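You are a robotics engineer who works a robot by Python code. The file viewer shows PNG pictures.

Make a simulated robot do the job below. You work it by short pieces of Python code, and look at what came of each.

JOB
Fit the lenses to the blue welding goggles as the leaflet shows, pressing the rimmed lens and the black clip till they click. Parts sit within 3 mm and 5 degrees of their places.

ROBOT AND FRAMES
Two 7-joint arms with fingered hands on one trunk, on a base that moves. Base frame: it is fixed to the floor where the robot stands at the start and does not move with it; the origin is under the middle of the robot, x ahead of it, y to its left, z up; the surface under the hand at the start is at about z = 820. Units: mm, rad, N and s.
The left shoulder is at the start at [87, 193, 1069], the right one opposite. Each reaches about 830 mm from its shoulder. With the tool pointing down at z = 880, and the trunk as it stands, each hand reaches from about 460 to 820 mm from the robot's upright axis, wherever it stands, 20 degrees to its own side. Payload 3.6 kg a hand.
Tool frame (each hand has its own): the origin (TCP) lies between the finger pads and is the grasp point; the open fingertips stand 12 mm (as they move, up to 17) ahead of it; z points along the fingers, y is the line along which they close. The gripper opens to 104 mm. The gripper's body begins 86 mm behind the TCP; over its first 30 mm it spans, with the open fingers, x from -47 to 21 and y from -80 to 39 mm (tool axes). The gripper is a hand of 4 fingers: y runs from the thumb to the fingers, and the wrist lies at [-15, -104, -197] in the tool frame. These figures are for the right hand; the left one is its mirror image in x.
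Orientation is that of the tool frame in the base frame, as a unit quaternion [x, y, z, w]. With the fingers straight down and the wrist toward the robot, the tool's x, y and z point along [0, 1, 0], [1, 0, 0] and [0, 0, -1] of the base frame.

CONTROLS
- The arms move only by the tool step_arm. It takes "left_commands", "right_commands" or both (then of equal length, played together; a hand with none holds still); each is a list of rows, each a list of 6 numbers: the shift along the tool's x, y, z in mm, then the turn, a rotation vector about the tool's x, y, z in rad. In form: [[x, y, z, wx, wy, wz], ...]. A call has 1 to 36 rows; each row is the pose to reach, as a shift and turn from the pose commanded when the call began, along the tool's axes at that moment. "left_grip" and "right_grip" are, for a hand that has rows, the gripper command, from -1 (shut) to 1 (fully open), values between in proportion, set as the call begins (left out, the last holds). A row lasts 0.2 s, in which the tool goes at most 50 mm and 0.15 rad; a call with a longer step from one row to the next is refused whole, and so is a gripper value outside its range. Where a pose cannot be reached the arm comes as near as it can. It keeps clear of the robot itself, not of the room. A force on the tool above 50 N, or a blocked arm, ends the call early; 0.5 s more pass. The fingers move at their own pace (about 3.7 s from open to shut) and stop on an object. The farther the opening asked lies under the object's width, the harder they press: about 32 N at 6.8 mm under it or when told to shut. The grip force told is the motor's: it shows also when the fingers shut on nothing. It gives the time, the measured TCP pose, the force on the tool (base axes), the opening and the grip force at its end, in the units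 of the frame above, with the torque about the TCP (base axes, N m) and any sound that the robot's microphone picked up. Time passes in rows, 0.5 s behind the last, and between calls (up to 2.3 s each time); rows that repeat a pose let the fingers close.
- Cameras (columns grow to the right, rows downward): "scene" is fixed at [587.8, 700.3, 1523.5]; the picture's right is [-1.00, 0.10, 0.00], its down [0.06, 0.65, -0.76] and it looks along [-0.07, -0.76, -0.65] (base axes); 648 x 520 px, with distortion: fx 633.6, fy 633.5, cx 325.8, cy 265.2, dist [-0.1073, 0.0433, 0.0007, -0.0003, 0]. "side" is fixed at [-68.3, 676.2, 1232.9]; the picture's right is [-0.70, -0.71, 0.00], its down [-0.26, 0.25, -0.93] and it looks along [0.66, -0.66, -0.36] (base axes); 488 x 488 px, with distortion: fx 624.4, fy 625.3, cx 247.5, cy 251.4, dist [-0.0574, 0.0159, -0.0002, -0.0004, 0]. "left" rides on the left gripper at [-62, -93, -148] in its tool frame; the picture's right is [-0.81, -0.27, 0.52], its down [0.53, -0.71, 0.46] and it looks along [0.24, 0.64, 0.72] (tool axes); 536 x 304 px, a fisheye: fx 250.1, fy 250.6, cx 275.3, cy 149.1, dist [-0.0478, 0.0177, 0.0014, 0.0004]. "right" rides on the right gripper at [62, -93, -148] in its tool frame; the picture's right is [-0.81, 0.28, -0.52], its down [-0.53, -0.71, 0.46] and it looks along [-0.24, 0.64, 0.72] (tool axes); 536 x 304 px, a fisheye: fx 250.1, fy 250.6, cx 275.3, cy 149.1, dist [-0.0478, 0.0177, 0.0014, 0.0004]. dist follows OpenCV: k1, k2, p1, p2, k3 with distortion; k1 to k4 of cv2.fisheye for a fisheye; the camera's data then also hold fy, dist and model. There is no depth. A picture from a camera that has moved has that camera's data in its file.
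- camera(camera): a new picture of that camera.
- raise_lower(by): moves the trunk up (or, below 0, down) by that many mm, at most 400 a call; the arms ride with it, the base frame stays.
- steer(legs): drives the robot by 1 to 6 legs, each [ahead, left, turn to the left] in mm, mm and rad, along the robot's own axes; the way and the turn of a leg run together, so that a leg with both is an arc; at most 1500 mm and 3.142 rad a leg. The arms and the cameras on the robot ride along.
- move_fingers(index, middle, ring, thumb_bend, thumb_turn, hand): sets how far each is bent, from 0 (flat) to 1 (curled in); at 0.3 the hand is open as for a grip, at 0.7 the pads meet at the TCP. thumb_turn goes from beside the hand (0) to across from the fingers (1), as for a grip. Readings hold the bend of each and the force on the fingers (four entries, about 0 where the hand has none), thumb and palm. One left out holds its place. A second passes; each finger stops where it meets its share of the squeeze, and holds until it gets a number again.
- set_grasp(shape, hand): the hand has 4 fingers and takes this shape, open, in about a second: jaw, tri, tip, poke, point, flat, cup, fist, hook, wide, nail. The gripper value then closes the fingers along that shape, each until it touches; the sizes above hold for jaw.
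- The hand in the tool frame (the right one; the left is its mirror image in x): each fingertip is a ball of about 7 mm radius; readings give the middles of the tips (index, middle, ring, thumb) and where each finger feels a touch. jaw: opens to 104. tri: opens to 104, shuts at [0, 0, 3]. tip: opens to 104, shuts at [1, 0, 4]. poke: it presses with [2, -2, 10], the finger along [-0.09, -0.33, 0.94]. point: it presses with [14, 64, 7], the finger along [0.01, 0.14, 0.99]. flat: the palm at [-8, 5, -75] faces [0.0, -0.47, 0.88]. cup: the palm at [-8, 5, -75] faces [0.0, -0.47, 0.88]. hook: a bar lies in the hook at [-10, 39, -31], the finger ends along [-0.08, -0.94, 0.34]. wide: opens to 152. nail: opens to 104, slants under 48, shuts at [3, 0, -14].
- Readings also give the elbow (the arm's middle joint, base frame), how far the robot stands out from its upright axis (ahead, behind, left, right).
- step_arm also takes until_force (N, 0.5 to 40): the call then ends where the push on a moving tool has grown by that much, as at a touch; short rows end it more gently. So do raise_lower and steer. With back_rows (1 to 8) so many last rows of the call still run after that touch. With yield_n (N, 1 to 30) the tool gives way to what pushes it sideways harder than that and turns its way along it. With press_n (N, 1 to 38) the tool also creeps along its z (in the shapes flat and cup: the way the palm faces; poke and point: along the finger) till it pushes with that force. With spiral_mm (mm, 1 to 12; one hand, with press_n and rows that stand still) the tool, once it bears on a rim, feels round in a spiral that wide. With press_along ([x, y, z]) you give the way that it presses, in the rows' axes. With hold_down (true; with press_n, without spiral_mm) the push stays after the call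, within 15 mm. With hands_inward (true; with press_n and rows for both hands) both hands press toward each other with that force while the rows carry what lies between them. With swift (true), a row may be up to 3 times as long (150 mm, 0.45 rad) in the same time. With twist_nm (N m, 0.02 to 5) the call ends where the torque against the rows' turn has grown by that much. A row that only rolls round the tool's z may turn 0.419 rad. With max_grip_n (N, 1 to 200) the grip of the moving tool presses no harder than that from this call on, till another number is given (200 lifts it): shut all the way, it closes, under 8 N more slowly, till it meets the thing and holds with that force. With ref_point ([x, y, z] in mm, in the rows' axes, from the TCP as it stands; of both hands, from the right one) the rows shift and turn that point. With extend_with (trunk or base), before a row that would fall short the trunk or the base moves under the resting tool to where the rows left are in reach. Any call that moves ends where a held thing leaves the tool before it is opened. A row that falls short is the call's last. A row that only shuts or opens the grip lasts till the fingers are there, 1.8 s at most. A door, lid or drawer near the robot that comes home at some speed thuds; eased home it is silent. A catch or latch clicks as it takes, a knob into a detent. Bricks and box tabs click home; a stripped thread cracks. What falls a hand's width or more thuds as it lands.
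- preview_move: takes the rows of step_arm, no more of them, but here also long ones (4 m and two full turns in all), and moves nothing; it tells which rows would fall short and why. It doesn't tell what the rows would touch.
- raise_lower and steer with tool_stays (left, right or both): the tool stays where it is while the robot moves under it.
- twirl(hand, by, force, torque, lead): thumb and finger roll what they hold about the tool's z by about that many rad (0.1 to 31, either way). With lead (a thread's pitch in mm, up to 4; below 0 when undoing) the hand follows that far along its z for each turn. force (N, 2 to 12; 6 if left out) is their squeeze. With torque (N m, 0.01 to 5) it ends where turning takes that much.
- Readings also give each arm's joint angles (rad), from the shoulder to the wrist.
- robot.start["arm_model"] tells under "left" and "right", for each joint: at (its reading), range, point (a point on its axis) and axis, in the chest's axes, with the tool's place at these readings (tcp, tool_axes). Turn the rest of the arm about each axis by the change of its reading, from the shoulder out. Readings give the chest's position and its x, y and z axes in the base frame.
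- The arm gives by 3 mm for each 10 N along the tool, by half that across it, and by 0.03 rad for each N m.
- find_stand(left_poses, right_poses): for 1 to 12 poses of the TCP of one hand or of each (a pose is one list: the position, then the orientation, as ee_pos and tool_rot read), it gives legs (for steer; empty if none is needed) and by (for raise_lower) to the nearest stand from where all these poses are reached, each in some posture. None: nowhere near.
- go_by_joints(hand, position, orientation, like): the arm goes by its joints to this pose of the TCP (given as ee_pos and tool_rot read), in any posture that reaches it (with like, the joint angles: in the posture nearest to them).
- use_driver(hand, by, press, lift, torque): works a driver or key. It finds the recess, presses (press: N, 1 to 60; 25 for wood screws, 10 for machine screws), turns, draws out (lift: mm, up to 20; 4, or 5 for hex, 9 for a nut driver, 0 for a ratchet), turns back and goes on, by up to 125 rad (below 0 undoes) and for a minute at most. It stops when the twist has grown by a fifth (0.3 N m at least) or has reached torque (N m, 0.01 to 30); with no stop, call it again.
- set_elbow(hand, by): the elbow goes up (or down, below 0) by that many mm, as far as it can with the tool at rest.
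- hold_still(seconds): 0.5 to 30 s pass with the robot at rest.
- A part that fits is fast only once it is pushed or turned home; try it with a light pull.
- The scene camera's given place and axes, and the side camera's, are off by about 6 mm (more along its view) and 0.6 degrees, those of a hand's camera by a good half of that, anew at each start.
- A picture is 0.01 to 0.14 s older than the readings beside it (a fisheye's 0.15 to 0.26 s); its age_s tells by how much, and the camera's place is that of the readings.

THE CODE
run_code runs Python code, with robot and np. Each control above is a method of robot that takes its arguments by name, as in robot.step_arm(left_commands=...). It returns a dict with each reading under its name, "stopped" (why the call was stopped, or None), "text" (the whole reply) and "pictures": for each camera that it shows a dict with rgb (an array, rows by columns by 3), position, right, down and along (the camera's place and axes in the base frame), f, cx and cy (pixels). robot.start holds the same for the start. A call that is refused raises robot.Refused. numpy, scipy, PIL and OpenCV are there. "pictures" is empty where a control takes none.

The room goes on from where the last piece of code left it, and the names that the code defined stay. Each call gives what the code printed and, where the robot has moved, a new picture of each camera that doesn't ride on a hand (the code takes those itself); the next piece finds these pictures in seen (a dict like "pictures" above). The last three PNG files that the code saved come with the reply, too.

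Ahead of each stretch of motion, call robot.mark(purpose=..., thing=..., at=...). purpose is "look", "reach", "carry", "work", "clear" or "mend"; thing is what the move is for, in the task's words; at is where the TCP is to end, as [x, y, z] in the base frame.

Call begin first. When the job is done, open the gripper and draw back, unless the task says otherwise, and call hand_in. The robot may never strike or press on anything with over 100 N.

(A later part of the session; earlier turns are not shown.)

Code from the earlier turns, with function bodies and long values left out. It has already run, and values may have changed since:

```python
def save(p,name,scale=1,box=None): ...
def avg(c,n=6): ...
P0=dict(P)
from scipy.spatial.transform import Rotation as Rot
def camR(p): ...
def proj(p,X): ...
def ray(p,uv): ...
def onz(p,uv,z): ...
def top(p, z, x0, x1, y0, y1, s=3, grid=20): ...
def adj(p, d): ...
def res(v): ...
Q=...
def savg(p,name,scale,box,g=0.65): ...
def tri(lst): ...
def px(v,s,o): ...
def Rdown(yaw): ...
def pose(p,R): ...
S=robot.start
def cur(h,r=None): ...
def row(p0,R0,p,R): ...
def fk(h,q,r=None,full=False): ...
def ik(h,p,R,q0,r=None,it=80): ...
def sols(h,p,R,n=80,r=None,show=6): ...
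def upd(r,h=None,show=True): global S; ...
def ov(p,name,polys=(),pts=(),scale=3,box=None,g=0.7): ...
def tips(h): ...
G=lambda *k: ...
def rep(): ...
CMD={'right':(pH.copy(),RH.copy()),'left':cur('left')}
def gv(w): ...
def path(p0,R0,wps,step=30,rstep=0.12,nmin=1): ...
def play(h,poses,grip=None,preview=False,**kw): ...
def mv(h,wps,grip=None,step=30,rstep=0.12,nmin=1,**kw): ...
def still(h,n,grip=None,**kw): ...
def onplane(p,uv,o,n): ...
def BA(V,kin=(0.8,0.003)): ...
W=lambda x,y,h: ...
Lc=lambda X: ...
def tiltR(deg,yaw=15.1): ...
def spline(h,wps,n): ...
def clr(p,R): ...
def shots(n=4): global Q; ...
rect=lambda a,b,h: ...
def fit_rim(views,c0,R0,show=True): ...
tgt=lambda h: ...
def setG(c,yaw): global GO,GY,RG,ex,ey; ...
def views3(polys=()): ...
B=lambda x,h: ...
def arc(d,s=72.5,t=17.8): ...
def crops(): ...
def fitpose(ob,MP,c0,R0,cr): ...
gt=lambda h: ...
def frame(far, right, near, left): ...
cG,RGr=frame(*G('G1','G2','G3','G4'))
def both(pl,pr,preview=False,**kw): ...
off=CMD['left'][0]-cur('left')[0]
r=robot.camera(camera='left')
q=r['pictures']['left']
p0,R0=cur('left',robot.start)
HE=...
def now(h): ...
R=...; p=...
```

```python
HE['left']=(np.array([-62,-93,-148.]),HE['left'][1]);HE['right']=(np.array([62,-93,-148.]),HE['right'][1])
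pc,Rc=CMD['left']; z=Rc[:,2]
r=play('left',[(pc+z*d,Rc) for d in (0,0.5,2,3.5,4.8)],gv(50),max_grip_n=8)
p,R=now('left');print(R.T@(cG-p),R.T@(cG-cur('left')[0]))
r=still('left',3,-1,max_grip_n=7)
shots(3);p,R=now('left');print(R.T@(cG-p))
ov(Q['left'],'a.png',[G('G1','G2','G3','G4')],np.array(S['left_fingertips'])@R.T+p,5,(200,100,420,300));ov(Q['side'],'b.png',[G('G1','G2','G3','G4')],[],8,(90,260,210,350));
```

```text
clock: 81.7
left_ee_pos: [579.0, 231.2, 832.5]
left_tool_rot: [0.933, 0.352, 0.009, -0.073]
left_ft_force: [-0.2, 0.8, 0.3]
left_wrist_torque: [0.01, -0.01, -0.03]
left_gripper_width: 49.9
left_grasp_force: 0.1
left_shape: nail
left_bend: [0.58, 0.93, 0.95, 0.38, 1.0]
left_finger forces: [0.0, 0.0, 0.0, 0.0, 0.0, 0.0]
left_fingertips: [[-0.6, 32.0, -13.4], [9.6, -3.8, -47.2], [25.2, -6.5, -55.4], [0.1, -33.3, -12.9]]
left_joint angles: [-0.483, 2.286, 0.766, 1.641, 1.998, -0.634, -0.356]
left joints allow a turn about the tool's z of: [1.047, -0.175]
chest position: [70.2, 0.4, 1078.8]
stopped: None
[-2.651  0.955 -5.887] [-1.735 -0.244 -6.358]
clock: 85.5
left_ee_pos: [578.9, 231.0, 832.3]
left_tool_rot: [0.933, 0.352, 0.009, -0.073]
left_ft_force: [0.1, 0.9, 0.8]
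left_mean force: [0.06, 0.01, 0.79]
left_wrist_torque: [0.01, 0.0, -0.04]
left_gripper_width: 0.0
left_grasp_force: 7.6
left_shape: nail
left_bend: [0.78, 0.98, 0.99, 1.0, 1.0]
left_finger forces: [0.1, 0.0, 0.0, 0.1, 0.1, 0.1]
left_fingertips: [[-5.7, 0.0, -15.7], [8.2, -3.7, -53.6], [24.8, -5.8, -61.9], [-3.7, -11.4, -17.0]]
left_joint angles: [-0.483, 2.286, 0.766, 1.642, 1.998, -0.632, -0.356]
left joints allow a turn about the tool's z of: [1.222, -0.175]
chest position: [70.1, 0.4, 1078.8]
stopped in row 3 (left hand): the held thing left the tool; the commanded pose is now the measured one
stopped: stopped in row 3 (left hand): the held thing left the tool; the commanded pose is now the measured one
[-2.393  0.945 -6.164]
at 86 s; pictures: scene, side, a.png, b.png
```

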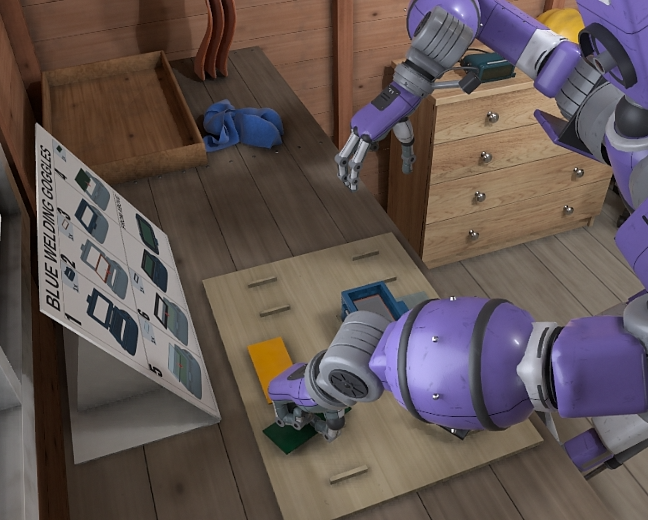

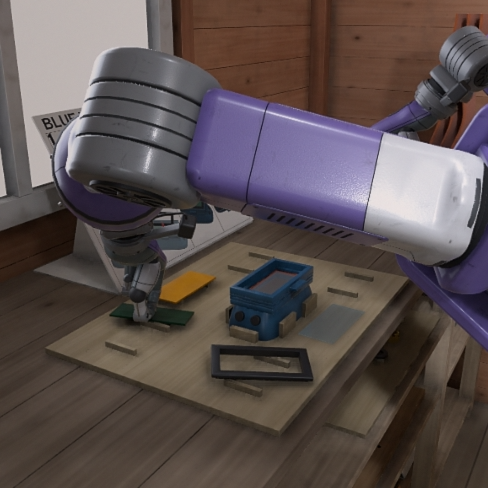

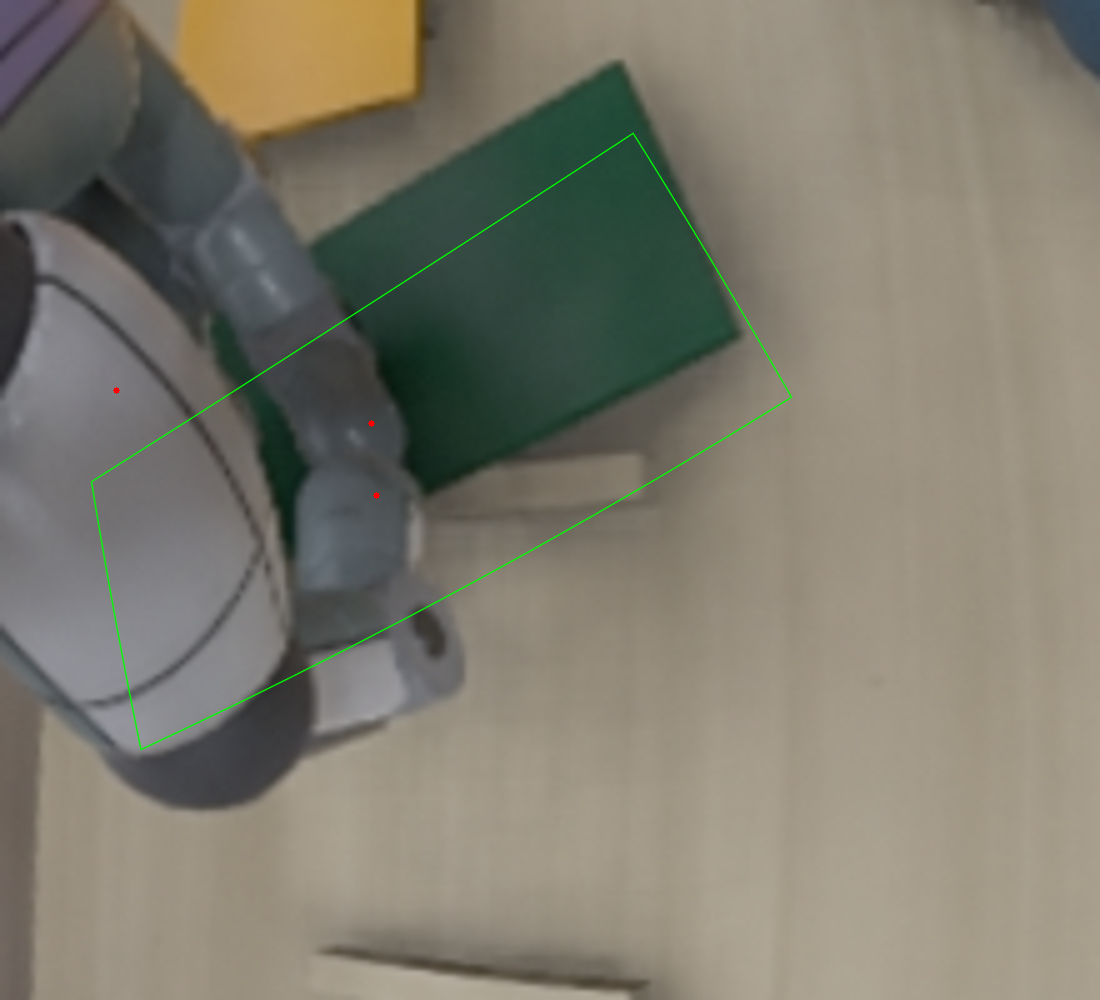

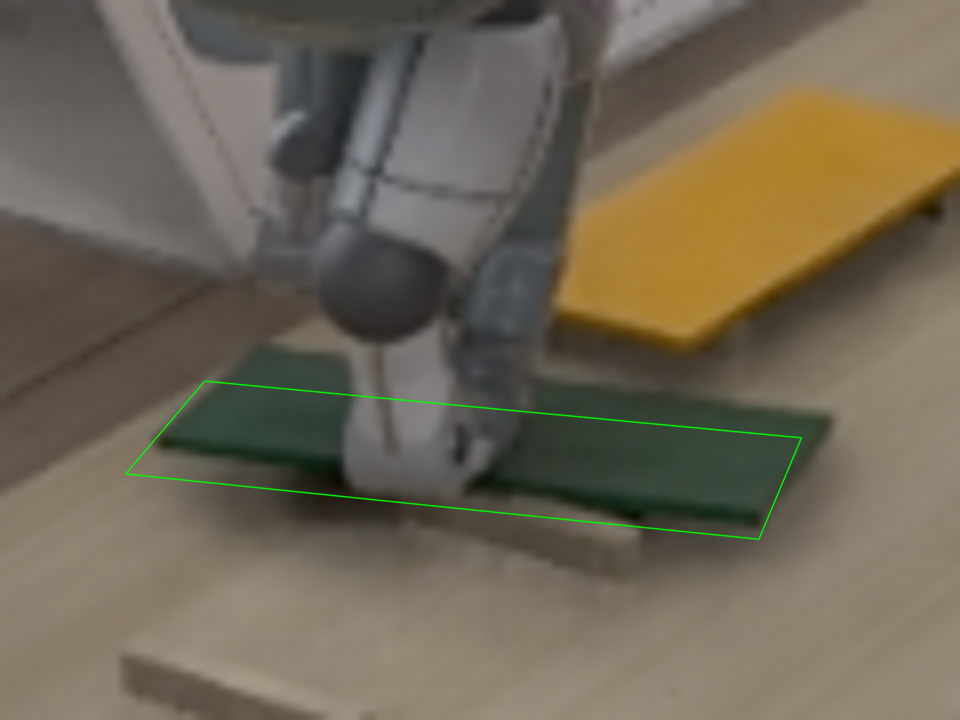

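```python
robot.mark(purpose='mend',thing='green lens',at=[590,217,831])
pc,Rc=CMD['left']
pt=pc-Rc[:,2]*24+Rc[:,1]*15
r=play('left',spline('left',[(pc-Rc[:,2]*10,Rc),(pt,Rc)],9),gv(56),max_grip_n=9)
shots(4)
ov(Q['left'],'a.png',[],[],5,(200,100,420,300));ov(Q['side'],'b.png',[],[],8,(90,260,210,350));ov(Q['scene'],'c.png',[],[],8,(245,365,375,475));
```

```text
clock: 87.8
left_ee_pos: [589.4, 215.9, 854.2]
left_tool_rot: [0.933, 0.353, 0.009, -0.073]
left_ft_force: [0.1, 0.5, -0.1]
left_wrist_torque: [0.0, 0.0, -0.03]
left_gripper_width: 55.6
left_grasp_force: 0.0
left_shape: nail
left_bend: [0.54, 0.93, 0.95, 0.38, 1.0]
left_finger forces: [0.1, 0.0, 0.0, 0.1, 0.0, 0.0]
left_fingertips: [[-0.2, 35.2, -7.4], [8.9, -3.3, -46.7], [25.8, -7.3, -55.2], [0.3, -36.0, -9.0]]
left_joint angles: [-0.466, 2.334, 0.798, 1.606, 2.032, -0.675, -0.342]
left joints allow a turn about the tool's z of: [1.047, -0.349]
chest position: [70.2, 0.4, 1078.8]
stopped: None
at 88 s; pictures: scene, side, a.png, b.png, c.png
```

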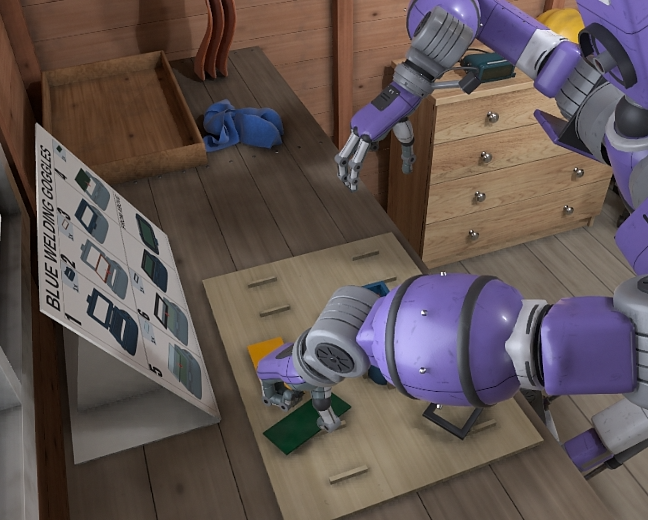

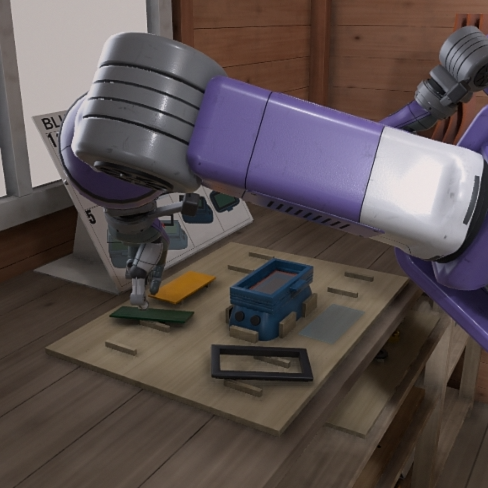

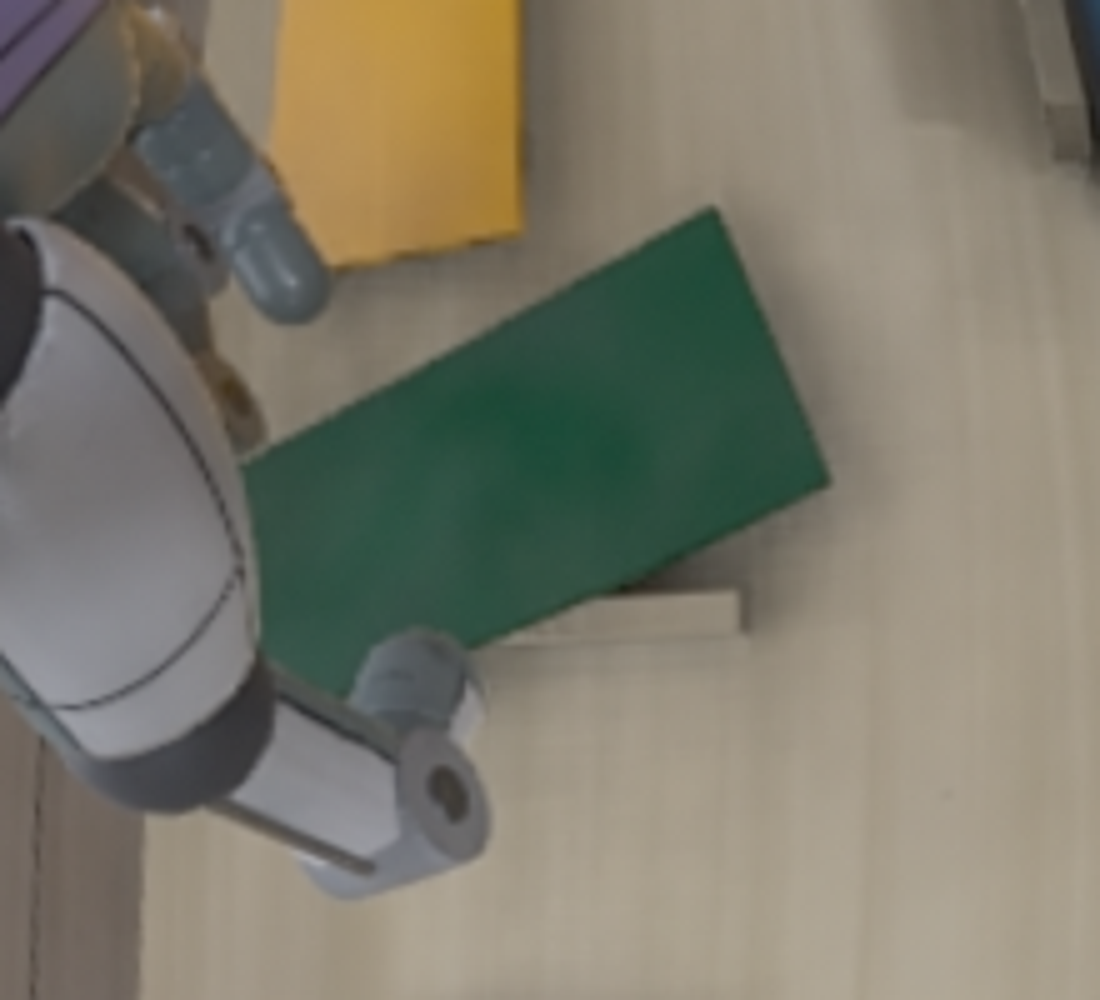

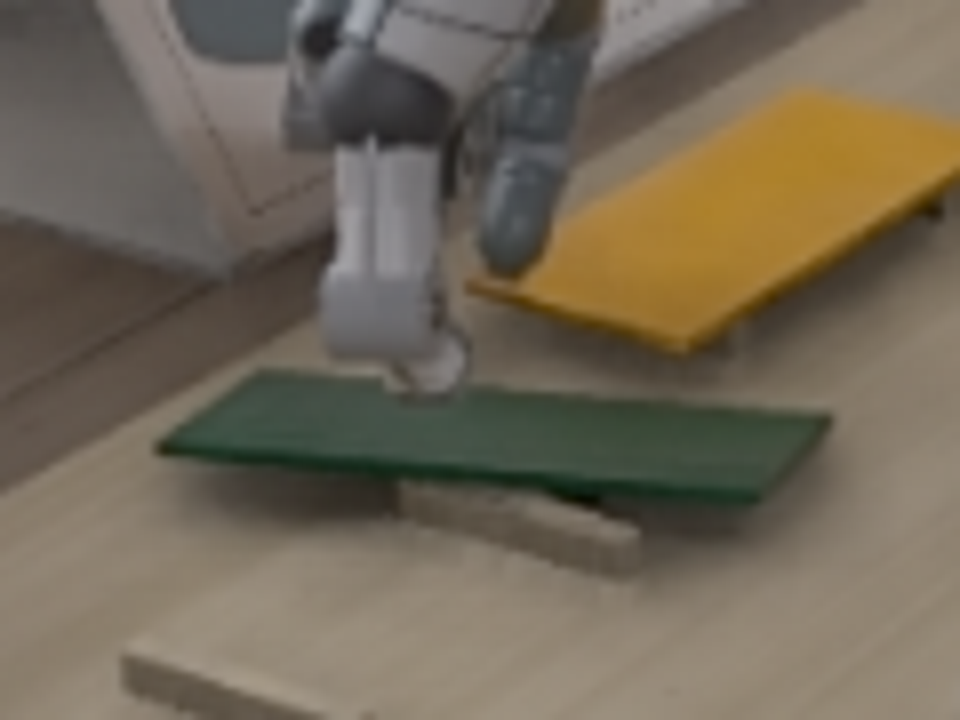

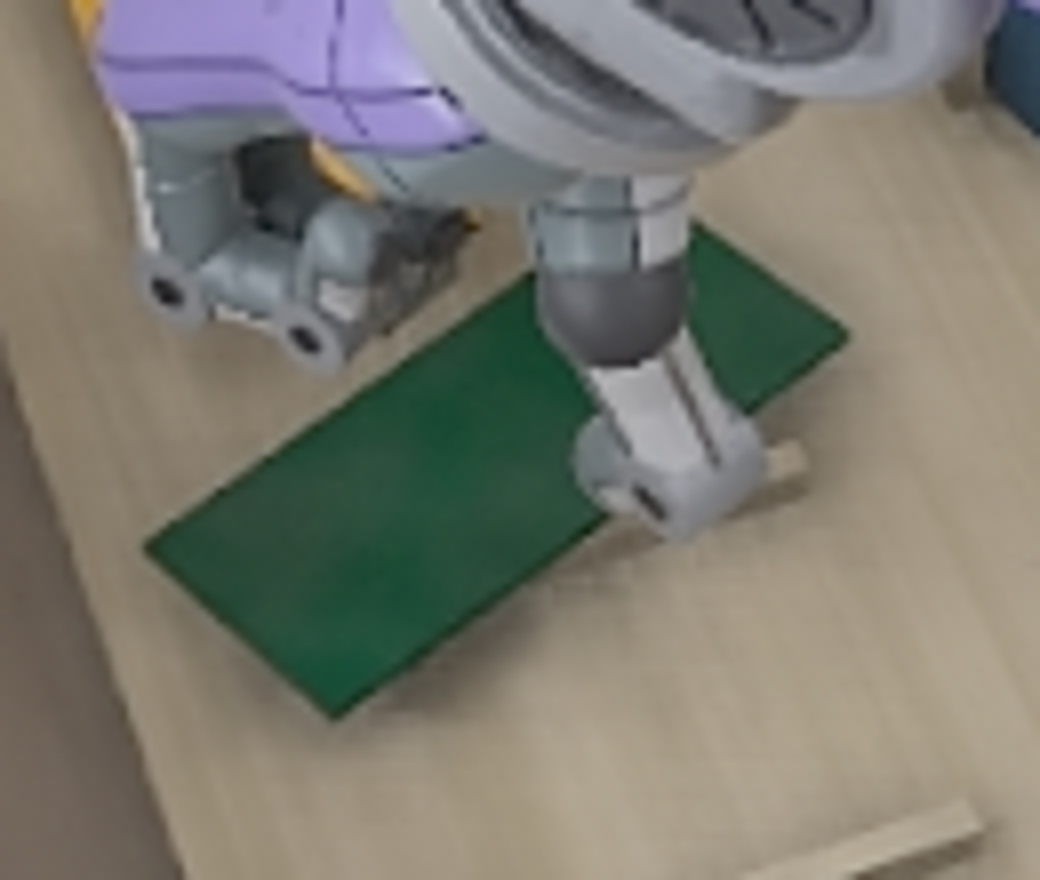

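```python
ML=dict(G1=(54,25.4,0),G2=(-54,25.4,0),G3=(-54,-25.4,0),G4=(54,-25.4,0))
cr5=dict(left=(5,(200,100)),side=(8,(90,260)),scene=(8,(245,365)))
cG2,RG2=fitpose(dict(left=dict(G2=(714,203),G3=(832,477)),side=dict(G1=(260,365),G2=(837,414),G3=(765,492),G4=(153,445)),scene=dict(G1=(138,544),G3=(854,331),G4=(333,716))),ML,cG,RGr,cr5)
print(cG2,RG2);GP=np.array(list(ML.values()))@RG2.T+cG2;print(GP)
rail=np.r_[onz(Q['side'],[px(u,*cr5['side']) for u in [(400,518),(628,582)]],828.5),onz(Q['left'],[px(u,*cr5['left']) for u in [(738,590),(745,632)]],836.5)]
print(rail,(rail-cG2)@RG2)
print(tri([(Q['side'],px((640,530),*cr5['side'])),(Q['left'],px((738,590),*cr5['left']))]))
print((np.array(G('Y1','Y4'))-cG2)@RG2)
```

```text
rms 0.42 shift [-2.189 16.111  0.14 ] deg [ 2.072 -3.093  5.238]
[586.707 215.983 836.264] [[ 0.804  0.586 -0.099]
 [ 0.594 -0.792  0.14 ]
 [ 0.003 -0.172 -0.985]]
[[645.02  227.953 832.084]
 [558.156 163.778 831.724]
 [528.394 204.013 840.444]
 [615.259 268.188 840.804]]
[[584.086 240.709 828.5  ]
 [538.057 226.761 828.5  ]
 [539.312 221.442 836.5  ]
 [536.73  227.045 836.5  ]] [[ 12.559 -19.787  11.371]
 [-32.751 -35.706  13.992]
 [-34.875 -32.131   5.241]
 [-33.623 -38.081   6.282]]
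(array([539.705, 221.57 , 835.689]), [0.54, 0.28])
[[ 22.547  50.558 -10.69 ]
 [-24.871  31.701  -8.28 ]]
at 88 s; pictures: none, as the robot has not moved
```

```python
gx=RG2[:,0]*[1,1,0];gx/=np.linalg.norm(gx);gy=np.array([gx[1],-gx[0],0])
Rd=Rot.from_rotvec(gx*np.radians(7)).as_matrix()@Rdown(np.degrees(np.arctan2(gy[1],gy[0])));print(Rd)
edge=(GP[0]+GP[1])/2
bpos=edge+gx*8+gy*6.8; bpos[2]=828.6+7
pt=bpos+[0,0,14]-Rd@[0,46,2]
robot.mark(purpose='mend',thing='green lens',at=(pt-gy*20-[0,0,14]).round(1).tolist())
pc,Rc=CMD['left'];print(pc,pt)
r=play('left',[(pc+[0,0,5]-gy*3,Rc)]+path(pc+[0,0,5]-gy*3,Rc,[(pt,Rd)],nmin=5),gv(78))
shots(3);p,R=now('left');T_=np.array(S['left_fingertips'])@R.T+p;print(T_[0]-bpos,tips('left')[0]-bpos)
circ=[bpos+[7*np.cos(a),7*np.sin(a),3.5] for a in np.linspace(0,6.28,16)]
ov(Q['left'],'a.png',[GP,circ],T_,5,(200,100,420,300));ov(Q['side'],'b.png',[],T_,8,(90,260,210,350));
```

```text
[[ 0.804  0.59  -0.072]
 [ 0.594 -0.798  0.098]
 [-0.    -0.122 -0.993]]
[589.627 216.395 854.04 ] [585.078 231.676 857.191]
clock: 89.6
left_ee_pos: [584.4, 233.9, 855.2]
left_tool_rot: [0.948, 0.313, -0.019, -0.055]
left_ft_force: [0.0, -0.4, 0.7]
left_wrist_torque: [-0.01, 0.0, -0.02]
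left_gripper_width: 78.1
left_grasp_force: 0.1
left_shape: nail
left_bend: [0.4, 0.93, 0.95, 0.39, 0.99]
left_finger forces: [0.0, 0.0, 0.0, 0.0, 0.1, 0.1]
left_fingertips: [[0.9, 45.9, 3.8], [8.9, -3.3, -46.7], [25.8, -7.3, -55.2], [0.3, -46.8, 2.8]]
left_joint angles: [-0.536, 2.271, 0.895, 1.52, 2.171, -0.798, -0.583]
left joints allow a turn about the tool's z of: [0.873, -0.524]
chest position: [70.2, 0.5, 1078.8]
stopped: None
[ 0.179  2.927 11.613] [-0.066  3.008 10.492]
at 90 s; pictures: scene, side, a.png, b.png
```

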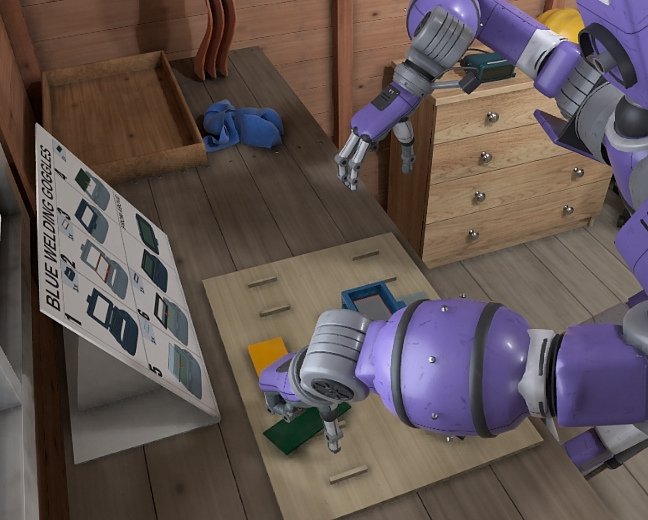

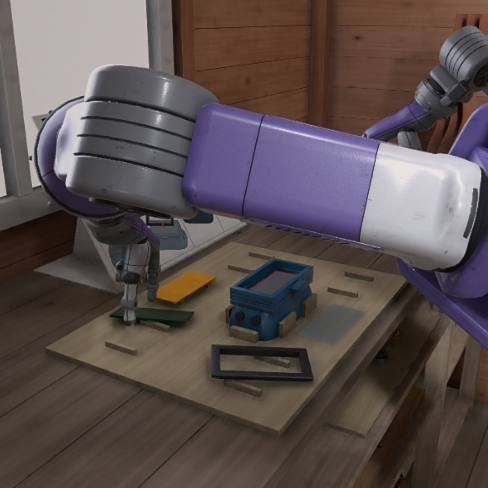

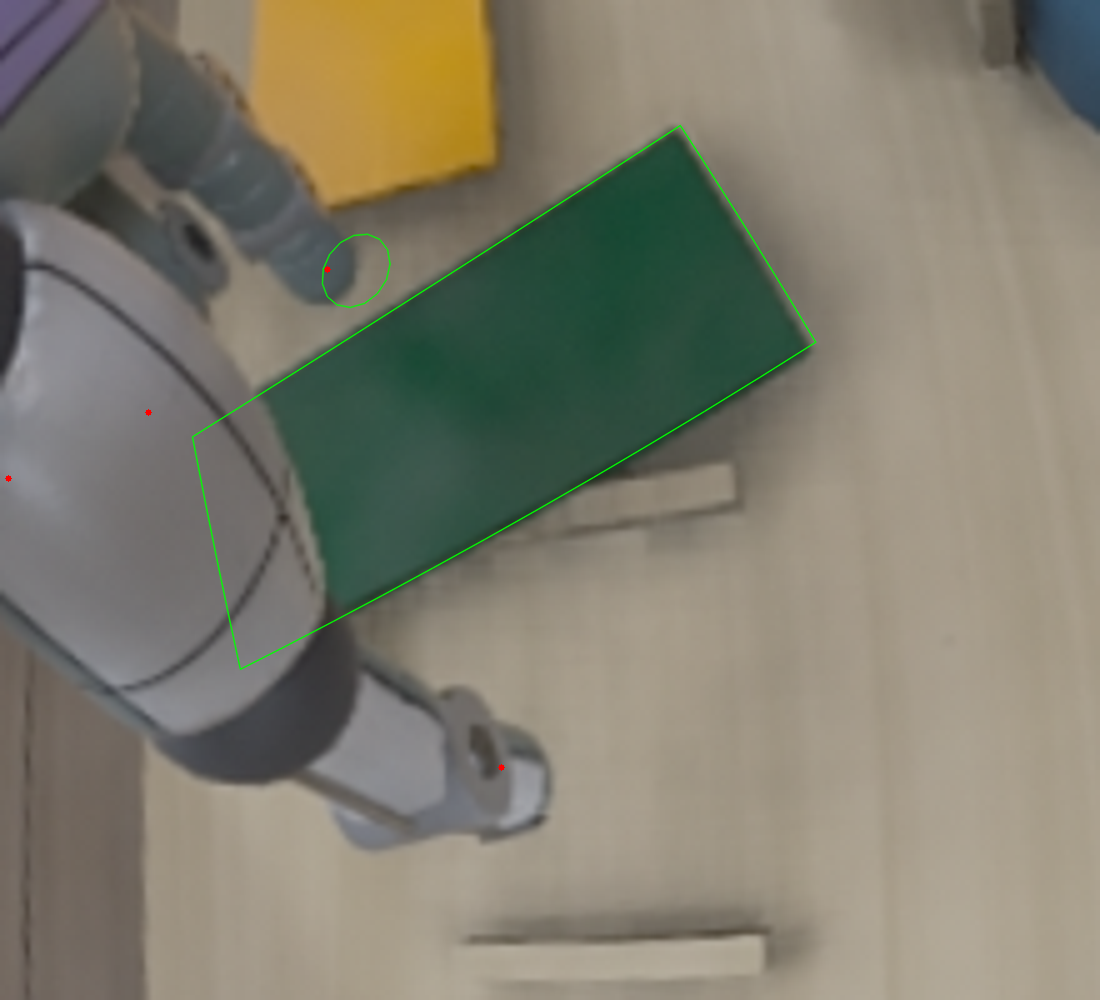

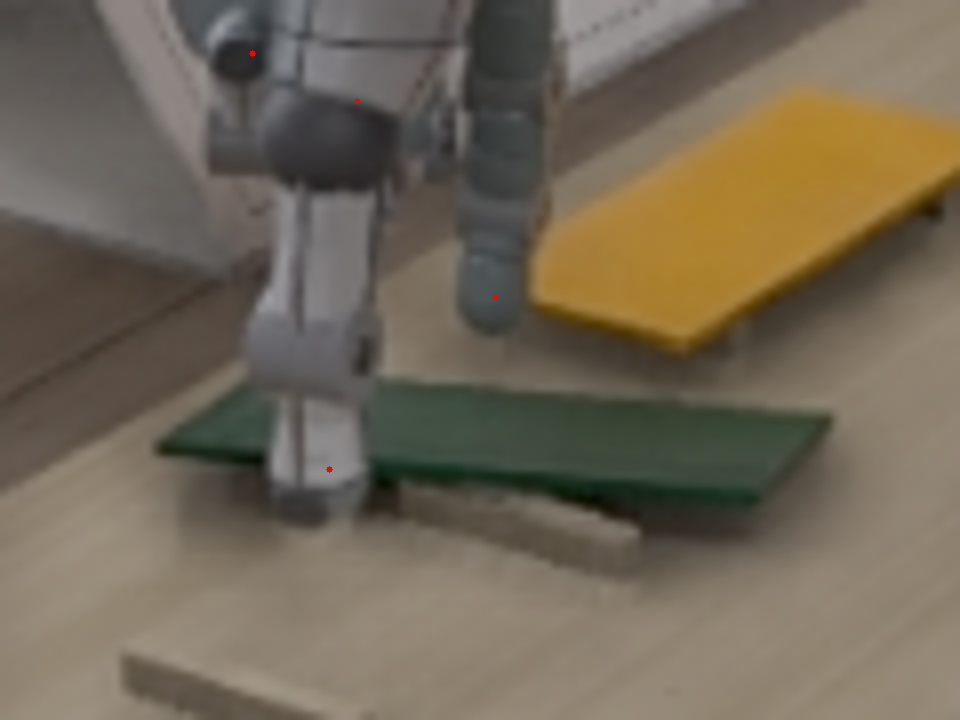

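```python
pc,Rc=CMD['left']
r=mv('left',[(pc+gy*1.5-[0,0,4],Rc),(pc+gy*1.5-[0,0,16],Rc)],step=2,until_force=2)
p,R=now('left');b=np.array(S['left_fingertips'][0])@R.T+p;print(b-bpos,(b-bpos)@gy,tips('left')[0]-bpos)
if b[2]-bpos[2]<2.5:
    pc,Rc=CMD['left']
    r=mv('left',[(pc-gy*(19.5+(b-bpos)@gy)+[0,0,0.5],Rc)],step=2.5,until_force=4)
shots(4);p,R=now('left');T_=np.array(S['left_fingertips'])@R.T+p;print(T_[0]-bpos)
ov(Q['left'],'a.png',[],[],5,(200,100,420,300));ov(Q['side'],'b.png',[],[],8,(90,260,210,350));ov(Q['scene'],'c.png',[],[],8,(245,365,375,475));
```

```text
clock: 91.8
left_ee_pos: [586.6, 231.0, 846.1]
left_tool_rot: [0.948, 0.313, -0.018, -0.056]
left_ft_force: [-0.5, 0.6, 0.5]
left_wrist_torque: [-0.01, -0.02, 0.01]
left_gripper_width: 78.6
left_grasp_force: 0.0
left_shape: nail
left_bend: [0.4, 0.93, 0.95, 0.39, 0.99]
left_finger forces: [0.7, 0.0, 0.0, 0.0, 0.0, 0.1]
left_fingertips: [[0.9, 45.9, 3.8], [8.9, -3.3, -46.7], [25.8, -7.3, -55.2], [0.3, -46.8, 2.8]]
left_touch: [[-2.7, 51.3, 11.7], -, -, -]
left_joint angles: [-0.56, 2.279, 0.894, 1.513, 2.169, -0.775, -0.588]
left joints allow a turn about the tool's z of: [0.873, -0.524]
chest position: [70.1, 0.4, 1078.8]
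stopped in row 9 (left hand): the force on the tool changed by as much as was asked; the commanded pose now lies on the row's line, as far along as the tool got
stopped: stopped in row 9 (left hand): the force on the tool changed by as much as was asked; the commanded pose now lies on the row's line, as far along as the tool got
[1.516 1.292 0.597] -0.13790266260257875 [2.14  0.127 1.337]
clock: 93.8
left_ee_pos: [574.3, 245.6, 846.9]
left_tool_rot: [0.948, 0.313, -0.018, -0.056]
left_ft_force: [0.6, -0.7, 0.8]
left_wrist_torque: [0.0, -0.03, 0.0]
left_gripper_width: 78.5
left_grasp_force: 0.0
left_shape: nail
left_bend: [0.39, 0.93, 0.95, 0.39, 0.99]
left_finger forces: [0.7, 0.0, 0.0, 0.0, 0.0, 0.1]
left_fingertips: [[0.1, 46.8, 4.0], [8.9, -3.3, -46.7], [25.8, -7.3, -55.2], [0.3, -46.8, 2.8]]
left_touch: [[0.1, 45.1, 9.9], -, -, -]
left_joint angles: [-0.536, 2.224, 0.881, 1.555, 2.152, -0.785, -0.599]
left joints allow a turn about the tool's z of: [1.047, -0.524]
chest position: [70.2, 0.4, 1078.8]
stopped: None
[-9.889 14.087  1.039]
at 94 s; pictures: scene, side, a.png, b.png, c.png
```

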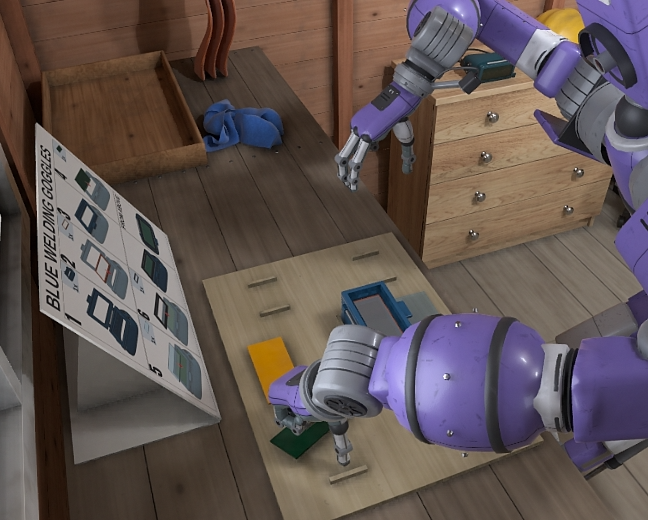

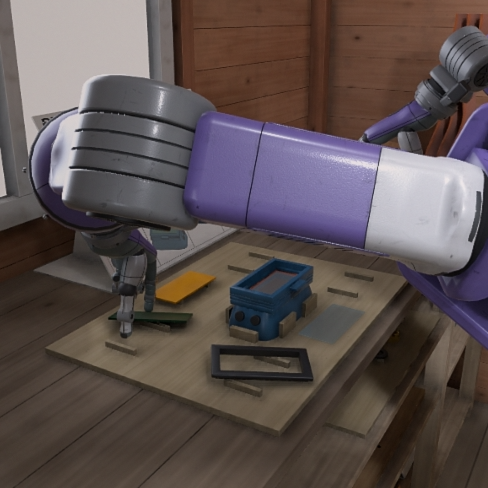

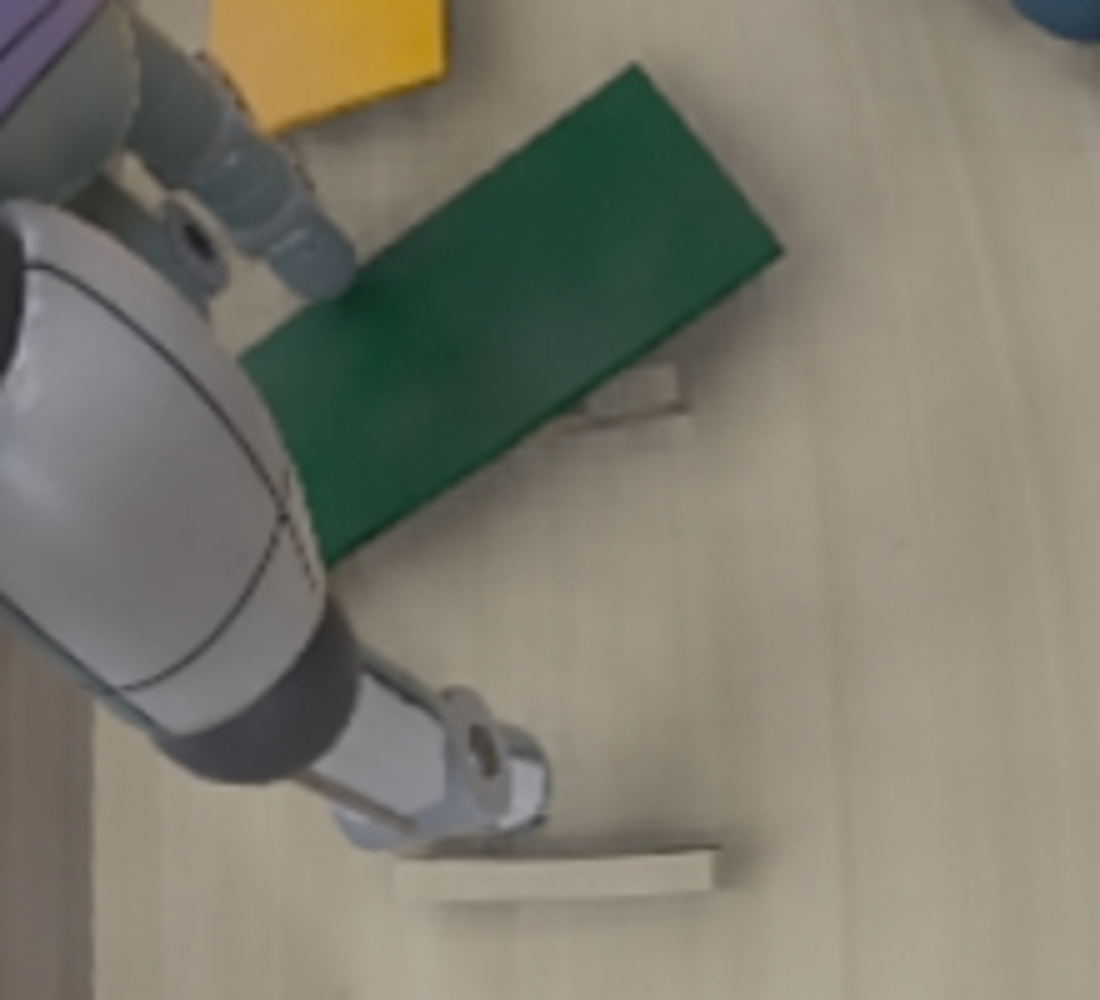

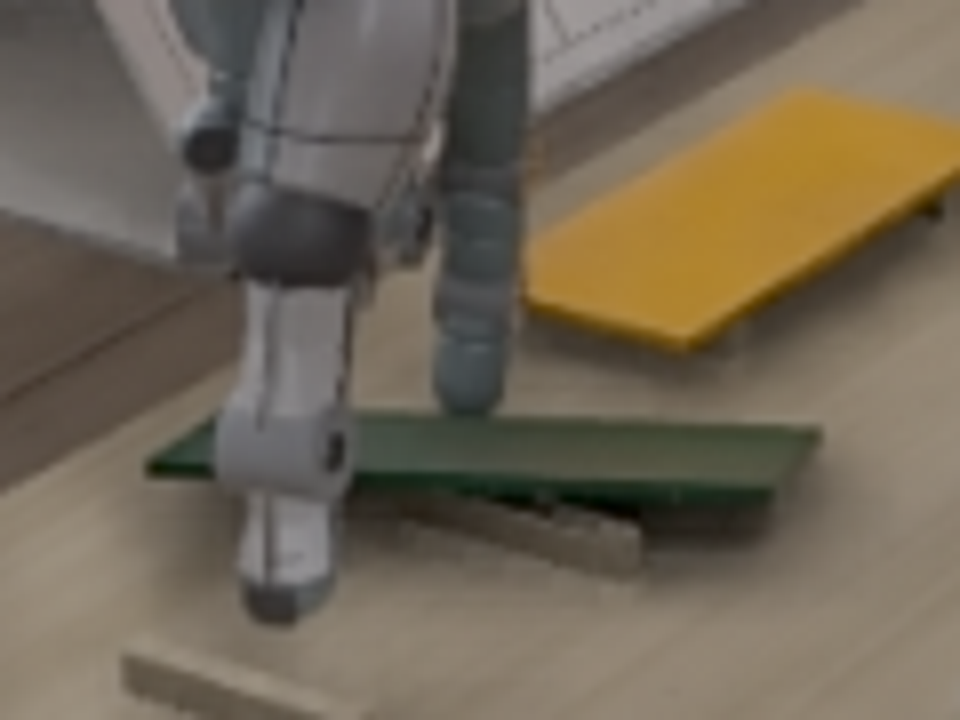

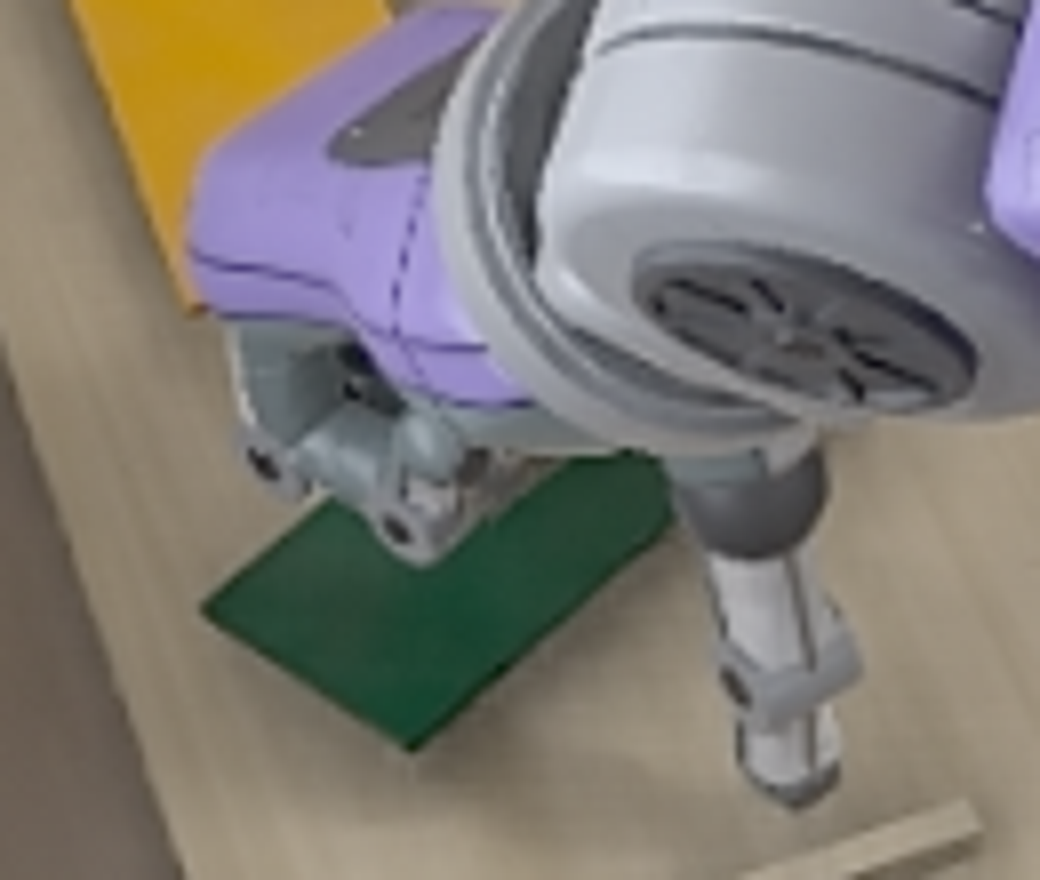

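```python
cG3,RG3=fitpose(dict(left=dict(G2=(635,60),G3=(787,247)),side=dict(G2=(827,427),G3=(775,492),G4=(142,463)),scene=dict(G1=(197,607),G4=(411,747))),ML,cG2,RG2,cr5)
print(cG3,RG3);GP=np.array(list(ML.values()))@RG3.T+cG3;print(GP)
print((rail+[0,0,7]-cG3)@RG3);print((np.array(G('Y1','Y4'))-cG3)@RG3);print((T_-cG3)@RG3)
```

```text
rms 0.46 shift [ -1.905 -11.387  -0.422] deg [ 4.048 -0.994 -4.155]
[578.546 223.811 838.628] [[ 0.758  0.634 -0.156]
 [ 0.652 -0.735  0.183]
 [ 0.001 -0.241 -0.971]]
[[635.56  240.365 832.587]
 [553.714 169.901 832.445]
 [521.532 207.257 844.668]
 [603.378 277.721 844.811]]
[[ 15.22   -8.164   5.267]
 [-28.763 -27.067   9.894]
 [-31.272 -24.285   0.958]
 [-29.573 -30.041   2.388]]
[[ 19.711  62.652 -15.056]
 [-26.164  40.66  -10.393]]
[[  8.395  26.164  -4.426]
 [ 20.315 -29.183 -48.613]
 [ 37.373 -33.007 -56.875]
 [ 15.45  -66.581   6.106]]
at 94 s; pictures: none, as the robot has not moved
```

```python
pc,Rc=CMD['left']
gx=RG3[:,0]*[1,1,0];gx/=np.linalg.norm(gx);gy=np.array([gx[1],-gx[0],0])
r=mv('left',[(pc-gy*9-[0,0,0.3],Rc)],step=2.2,until_force=4)
pc,Rc=CMD['left']
Rn=Rot.from_rotvec(gx*np.radians(4)).as_matrix()@Rdown(-49.3)
r=play('left',[(pc+gy*d*0.3+[0,0,d],Rc) for d in (1.5,3,5,7,10,14)])
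r=mv('left',[(cG3-gy*9+[0,0,18],Rn)],gv(56),nmin=5)
shots(4)
ov(Q['left'],'a.png',[],[],5,(200,100,420,300));ov(Q['side'],'b.png',[],[],8,(90,260,210,350));ov(Q['scene'],'c.png',[],[],8,(245,365,375,475));
```

```text
clock: 95.1
left_ee_pos: [568.5, 252.3, 846.3]
left_tool_rot: [0.948, 0.313, -0.017, -0.054]
left_ft_force: [0.5, -0.9, 2.6]
left_wrist_torque: [-0.11, -0.06, 0.04]
left_gripper_width: 77.7
left_grasp_force: 0.0
left_shape: nail
left_bend: [0.4, 0.93, 0.95, 0.39, 0.99]
left_finger forces: [2.9, 0.0, 0.0, 0.0, 0.0, 0.1]
left_fingertips: [[0.2, 46.1, 4.3], [8.9, -3.3, -46.7], [25.8, -7.3, -55.2], [0.3, -46.8, 2.8]]
left_touch: [[-0.5, 43.7, 9.2], -, -, -]
left_joint angles: [-0.527, 2.196, 0.874, 1.574, 2.145, -0.785, -0.606]
left joints allow a turn about the tool's z of: [1.047, -0.524]
chest position: [70.0, 0.3, 1078.8]
stopped: None
clock: 96.7
left_ee_pos: [570.6, 249.4, 860.5]
left_tool_rot: [0.948, 0.313, -0.017, -0.057]
left_ft_force: [0.5, -0.8, -0.4]
left_wrist_torque: [0.01, -0.01, 0.02]
left_gripper_width: 80.8
left_grasp_force: 0.0
left_shape: nail
left_bend: [0.4, 0.93, 0.95, 0.39, 0.99]
left_finger forces: [0.0, 0.0, 0.0, 0.0, 0.1, 0.0]
left_fingertips: [[-0.3, 45.4, 4.4], [8.9, -3.3, -46.7], [25.8, -7.3, -55.2], [0.3, -46.8, 2.8]]
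left_joint angles: [-0.501, 2.204, 0.881, 1.569, 2.152, -0.817, -0.592]
left joints allow a turn about the tool's z of: [1.047, -2.269]
chest position: [70.1, 0.4, 1078.8]
stopped: None
clock: 98.1
left_ee_pos: [572.2, 230.6, 856.1]
left_tool_rot: [0.937, 0.347, -0.012, -0.032]
left_ft_force: [-0.6, -0.9, -0.2]
left_wrist_torque: [0.04, 0.0, -0.04]
left_gripper_width: 57.4
left_grasp_force: 0.1
left_shape: nail
left_bend: [0.55, 0.94, 0.95, 0.38, 1.0]
left_finger forces: [0.0, 0.0, 0.0, 0.0, 0.0, 0.0]
left_fingertips: [[-1.0, 32.9, -8.0], [8.9, -3.9, -47.7], [24.9, -7.0, -56.5], [-1.0, -33.9, -6.8]]
left_joint angles: [-0.485, 2.208, 0.848, 1.639, 2.1, -0.702, -0.454]
left joints allow a turn about the tool's z of: [1.222, -0.349]
chest position: [70.2, 0.5, 1078.8]
stopped: None
at 98 s; pictures: scene, side, a.png, b.png, c.png
```

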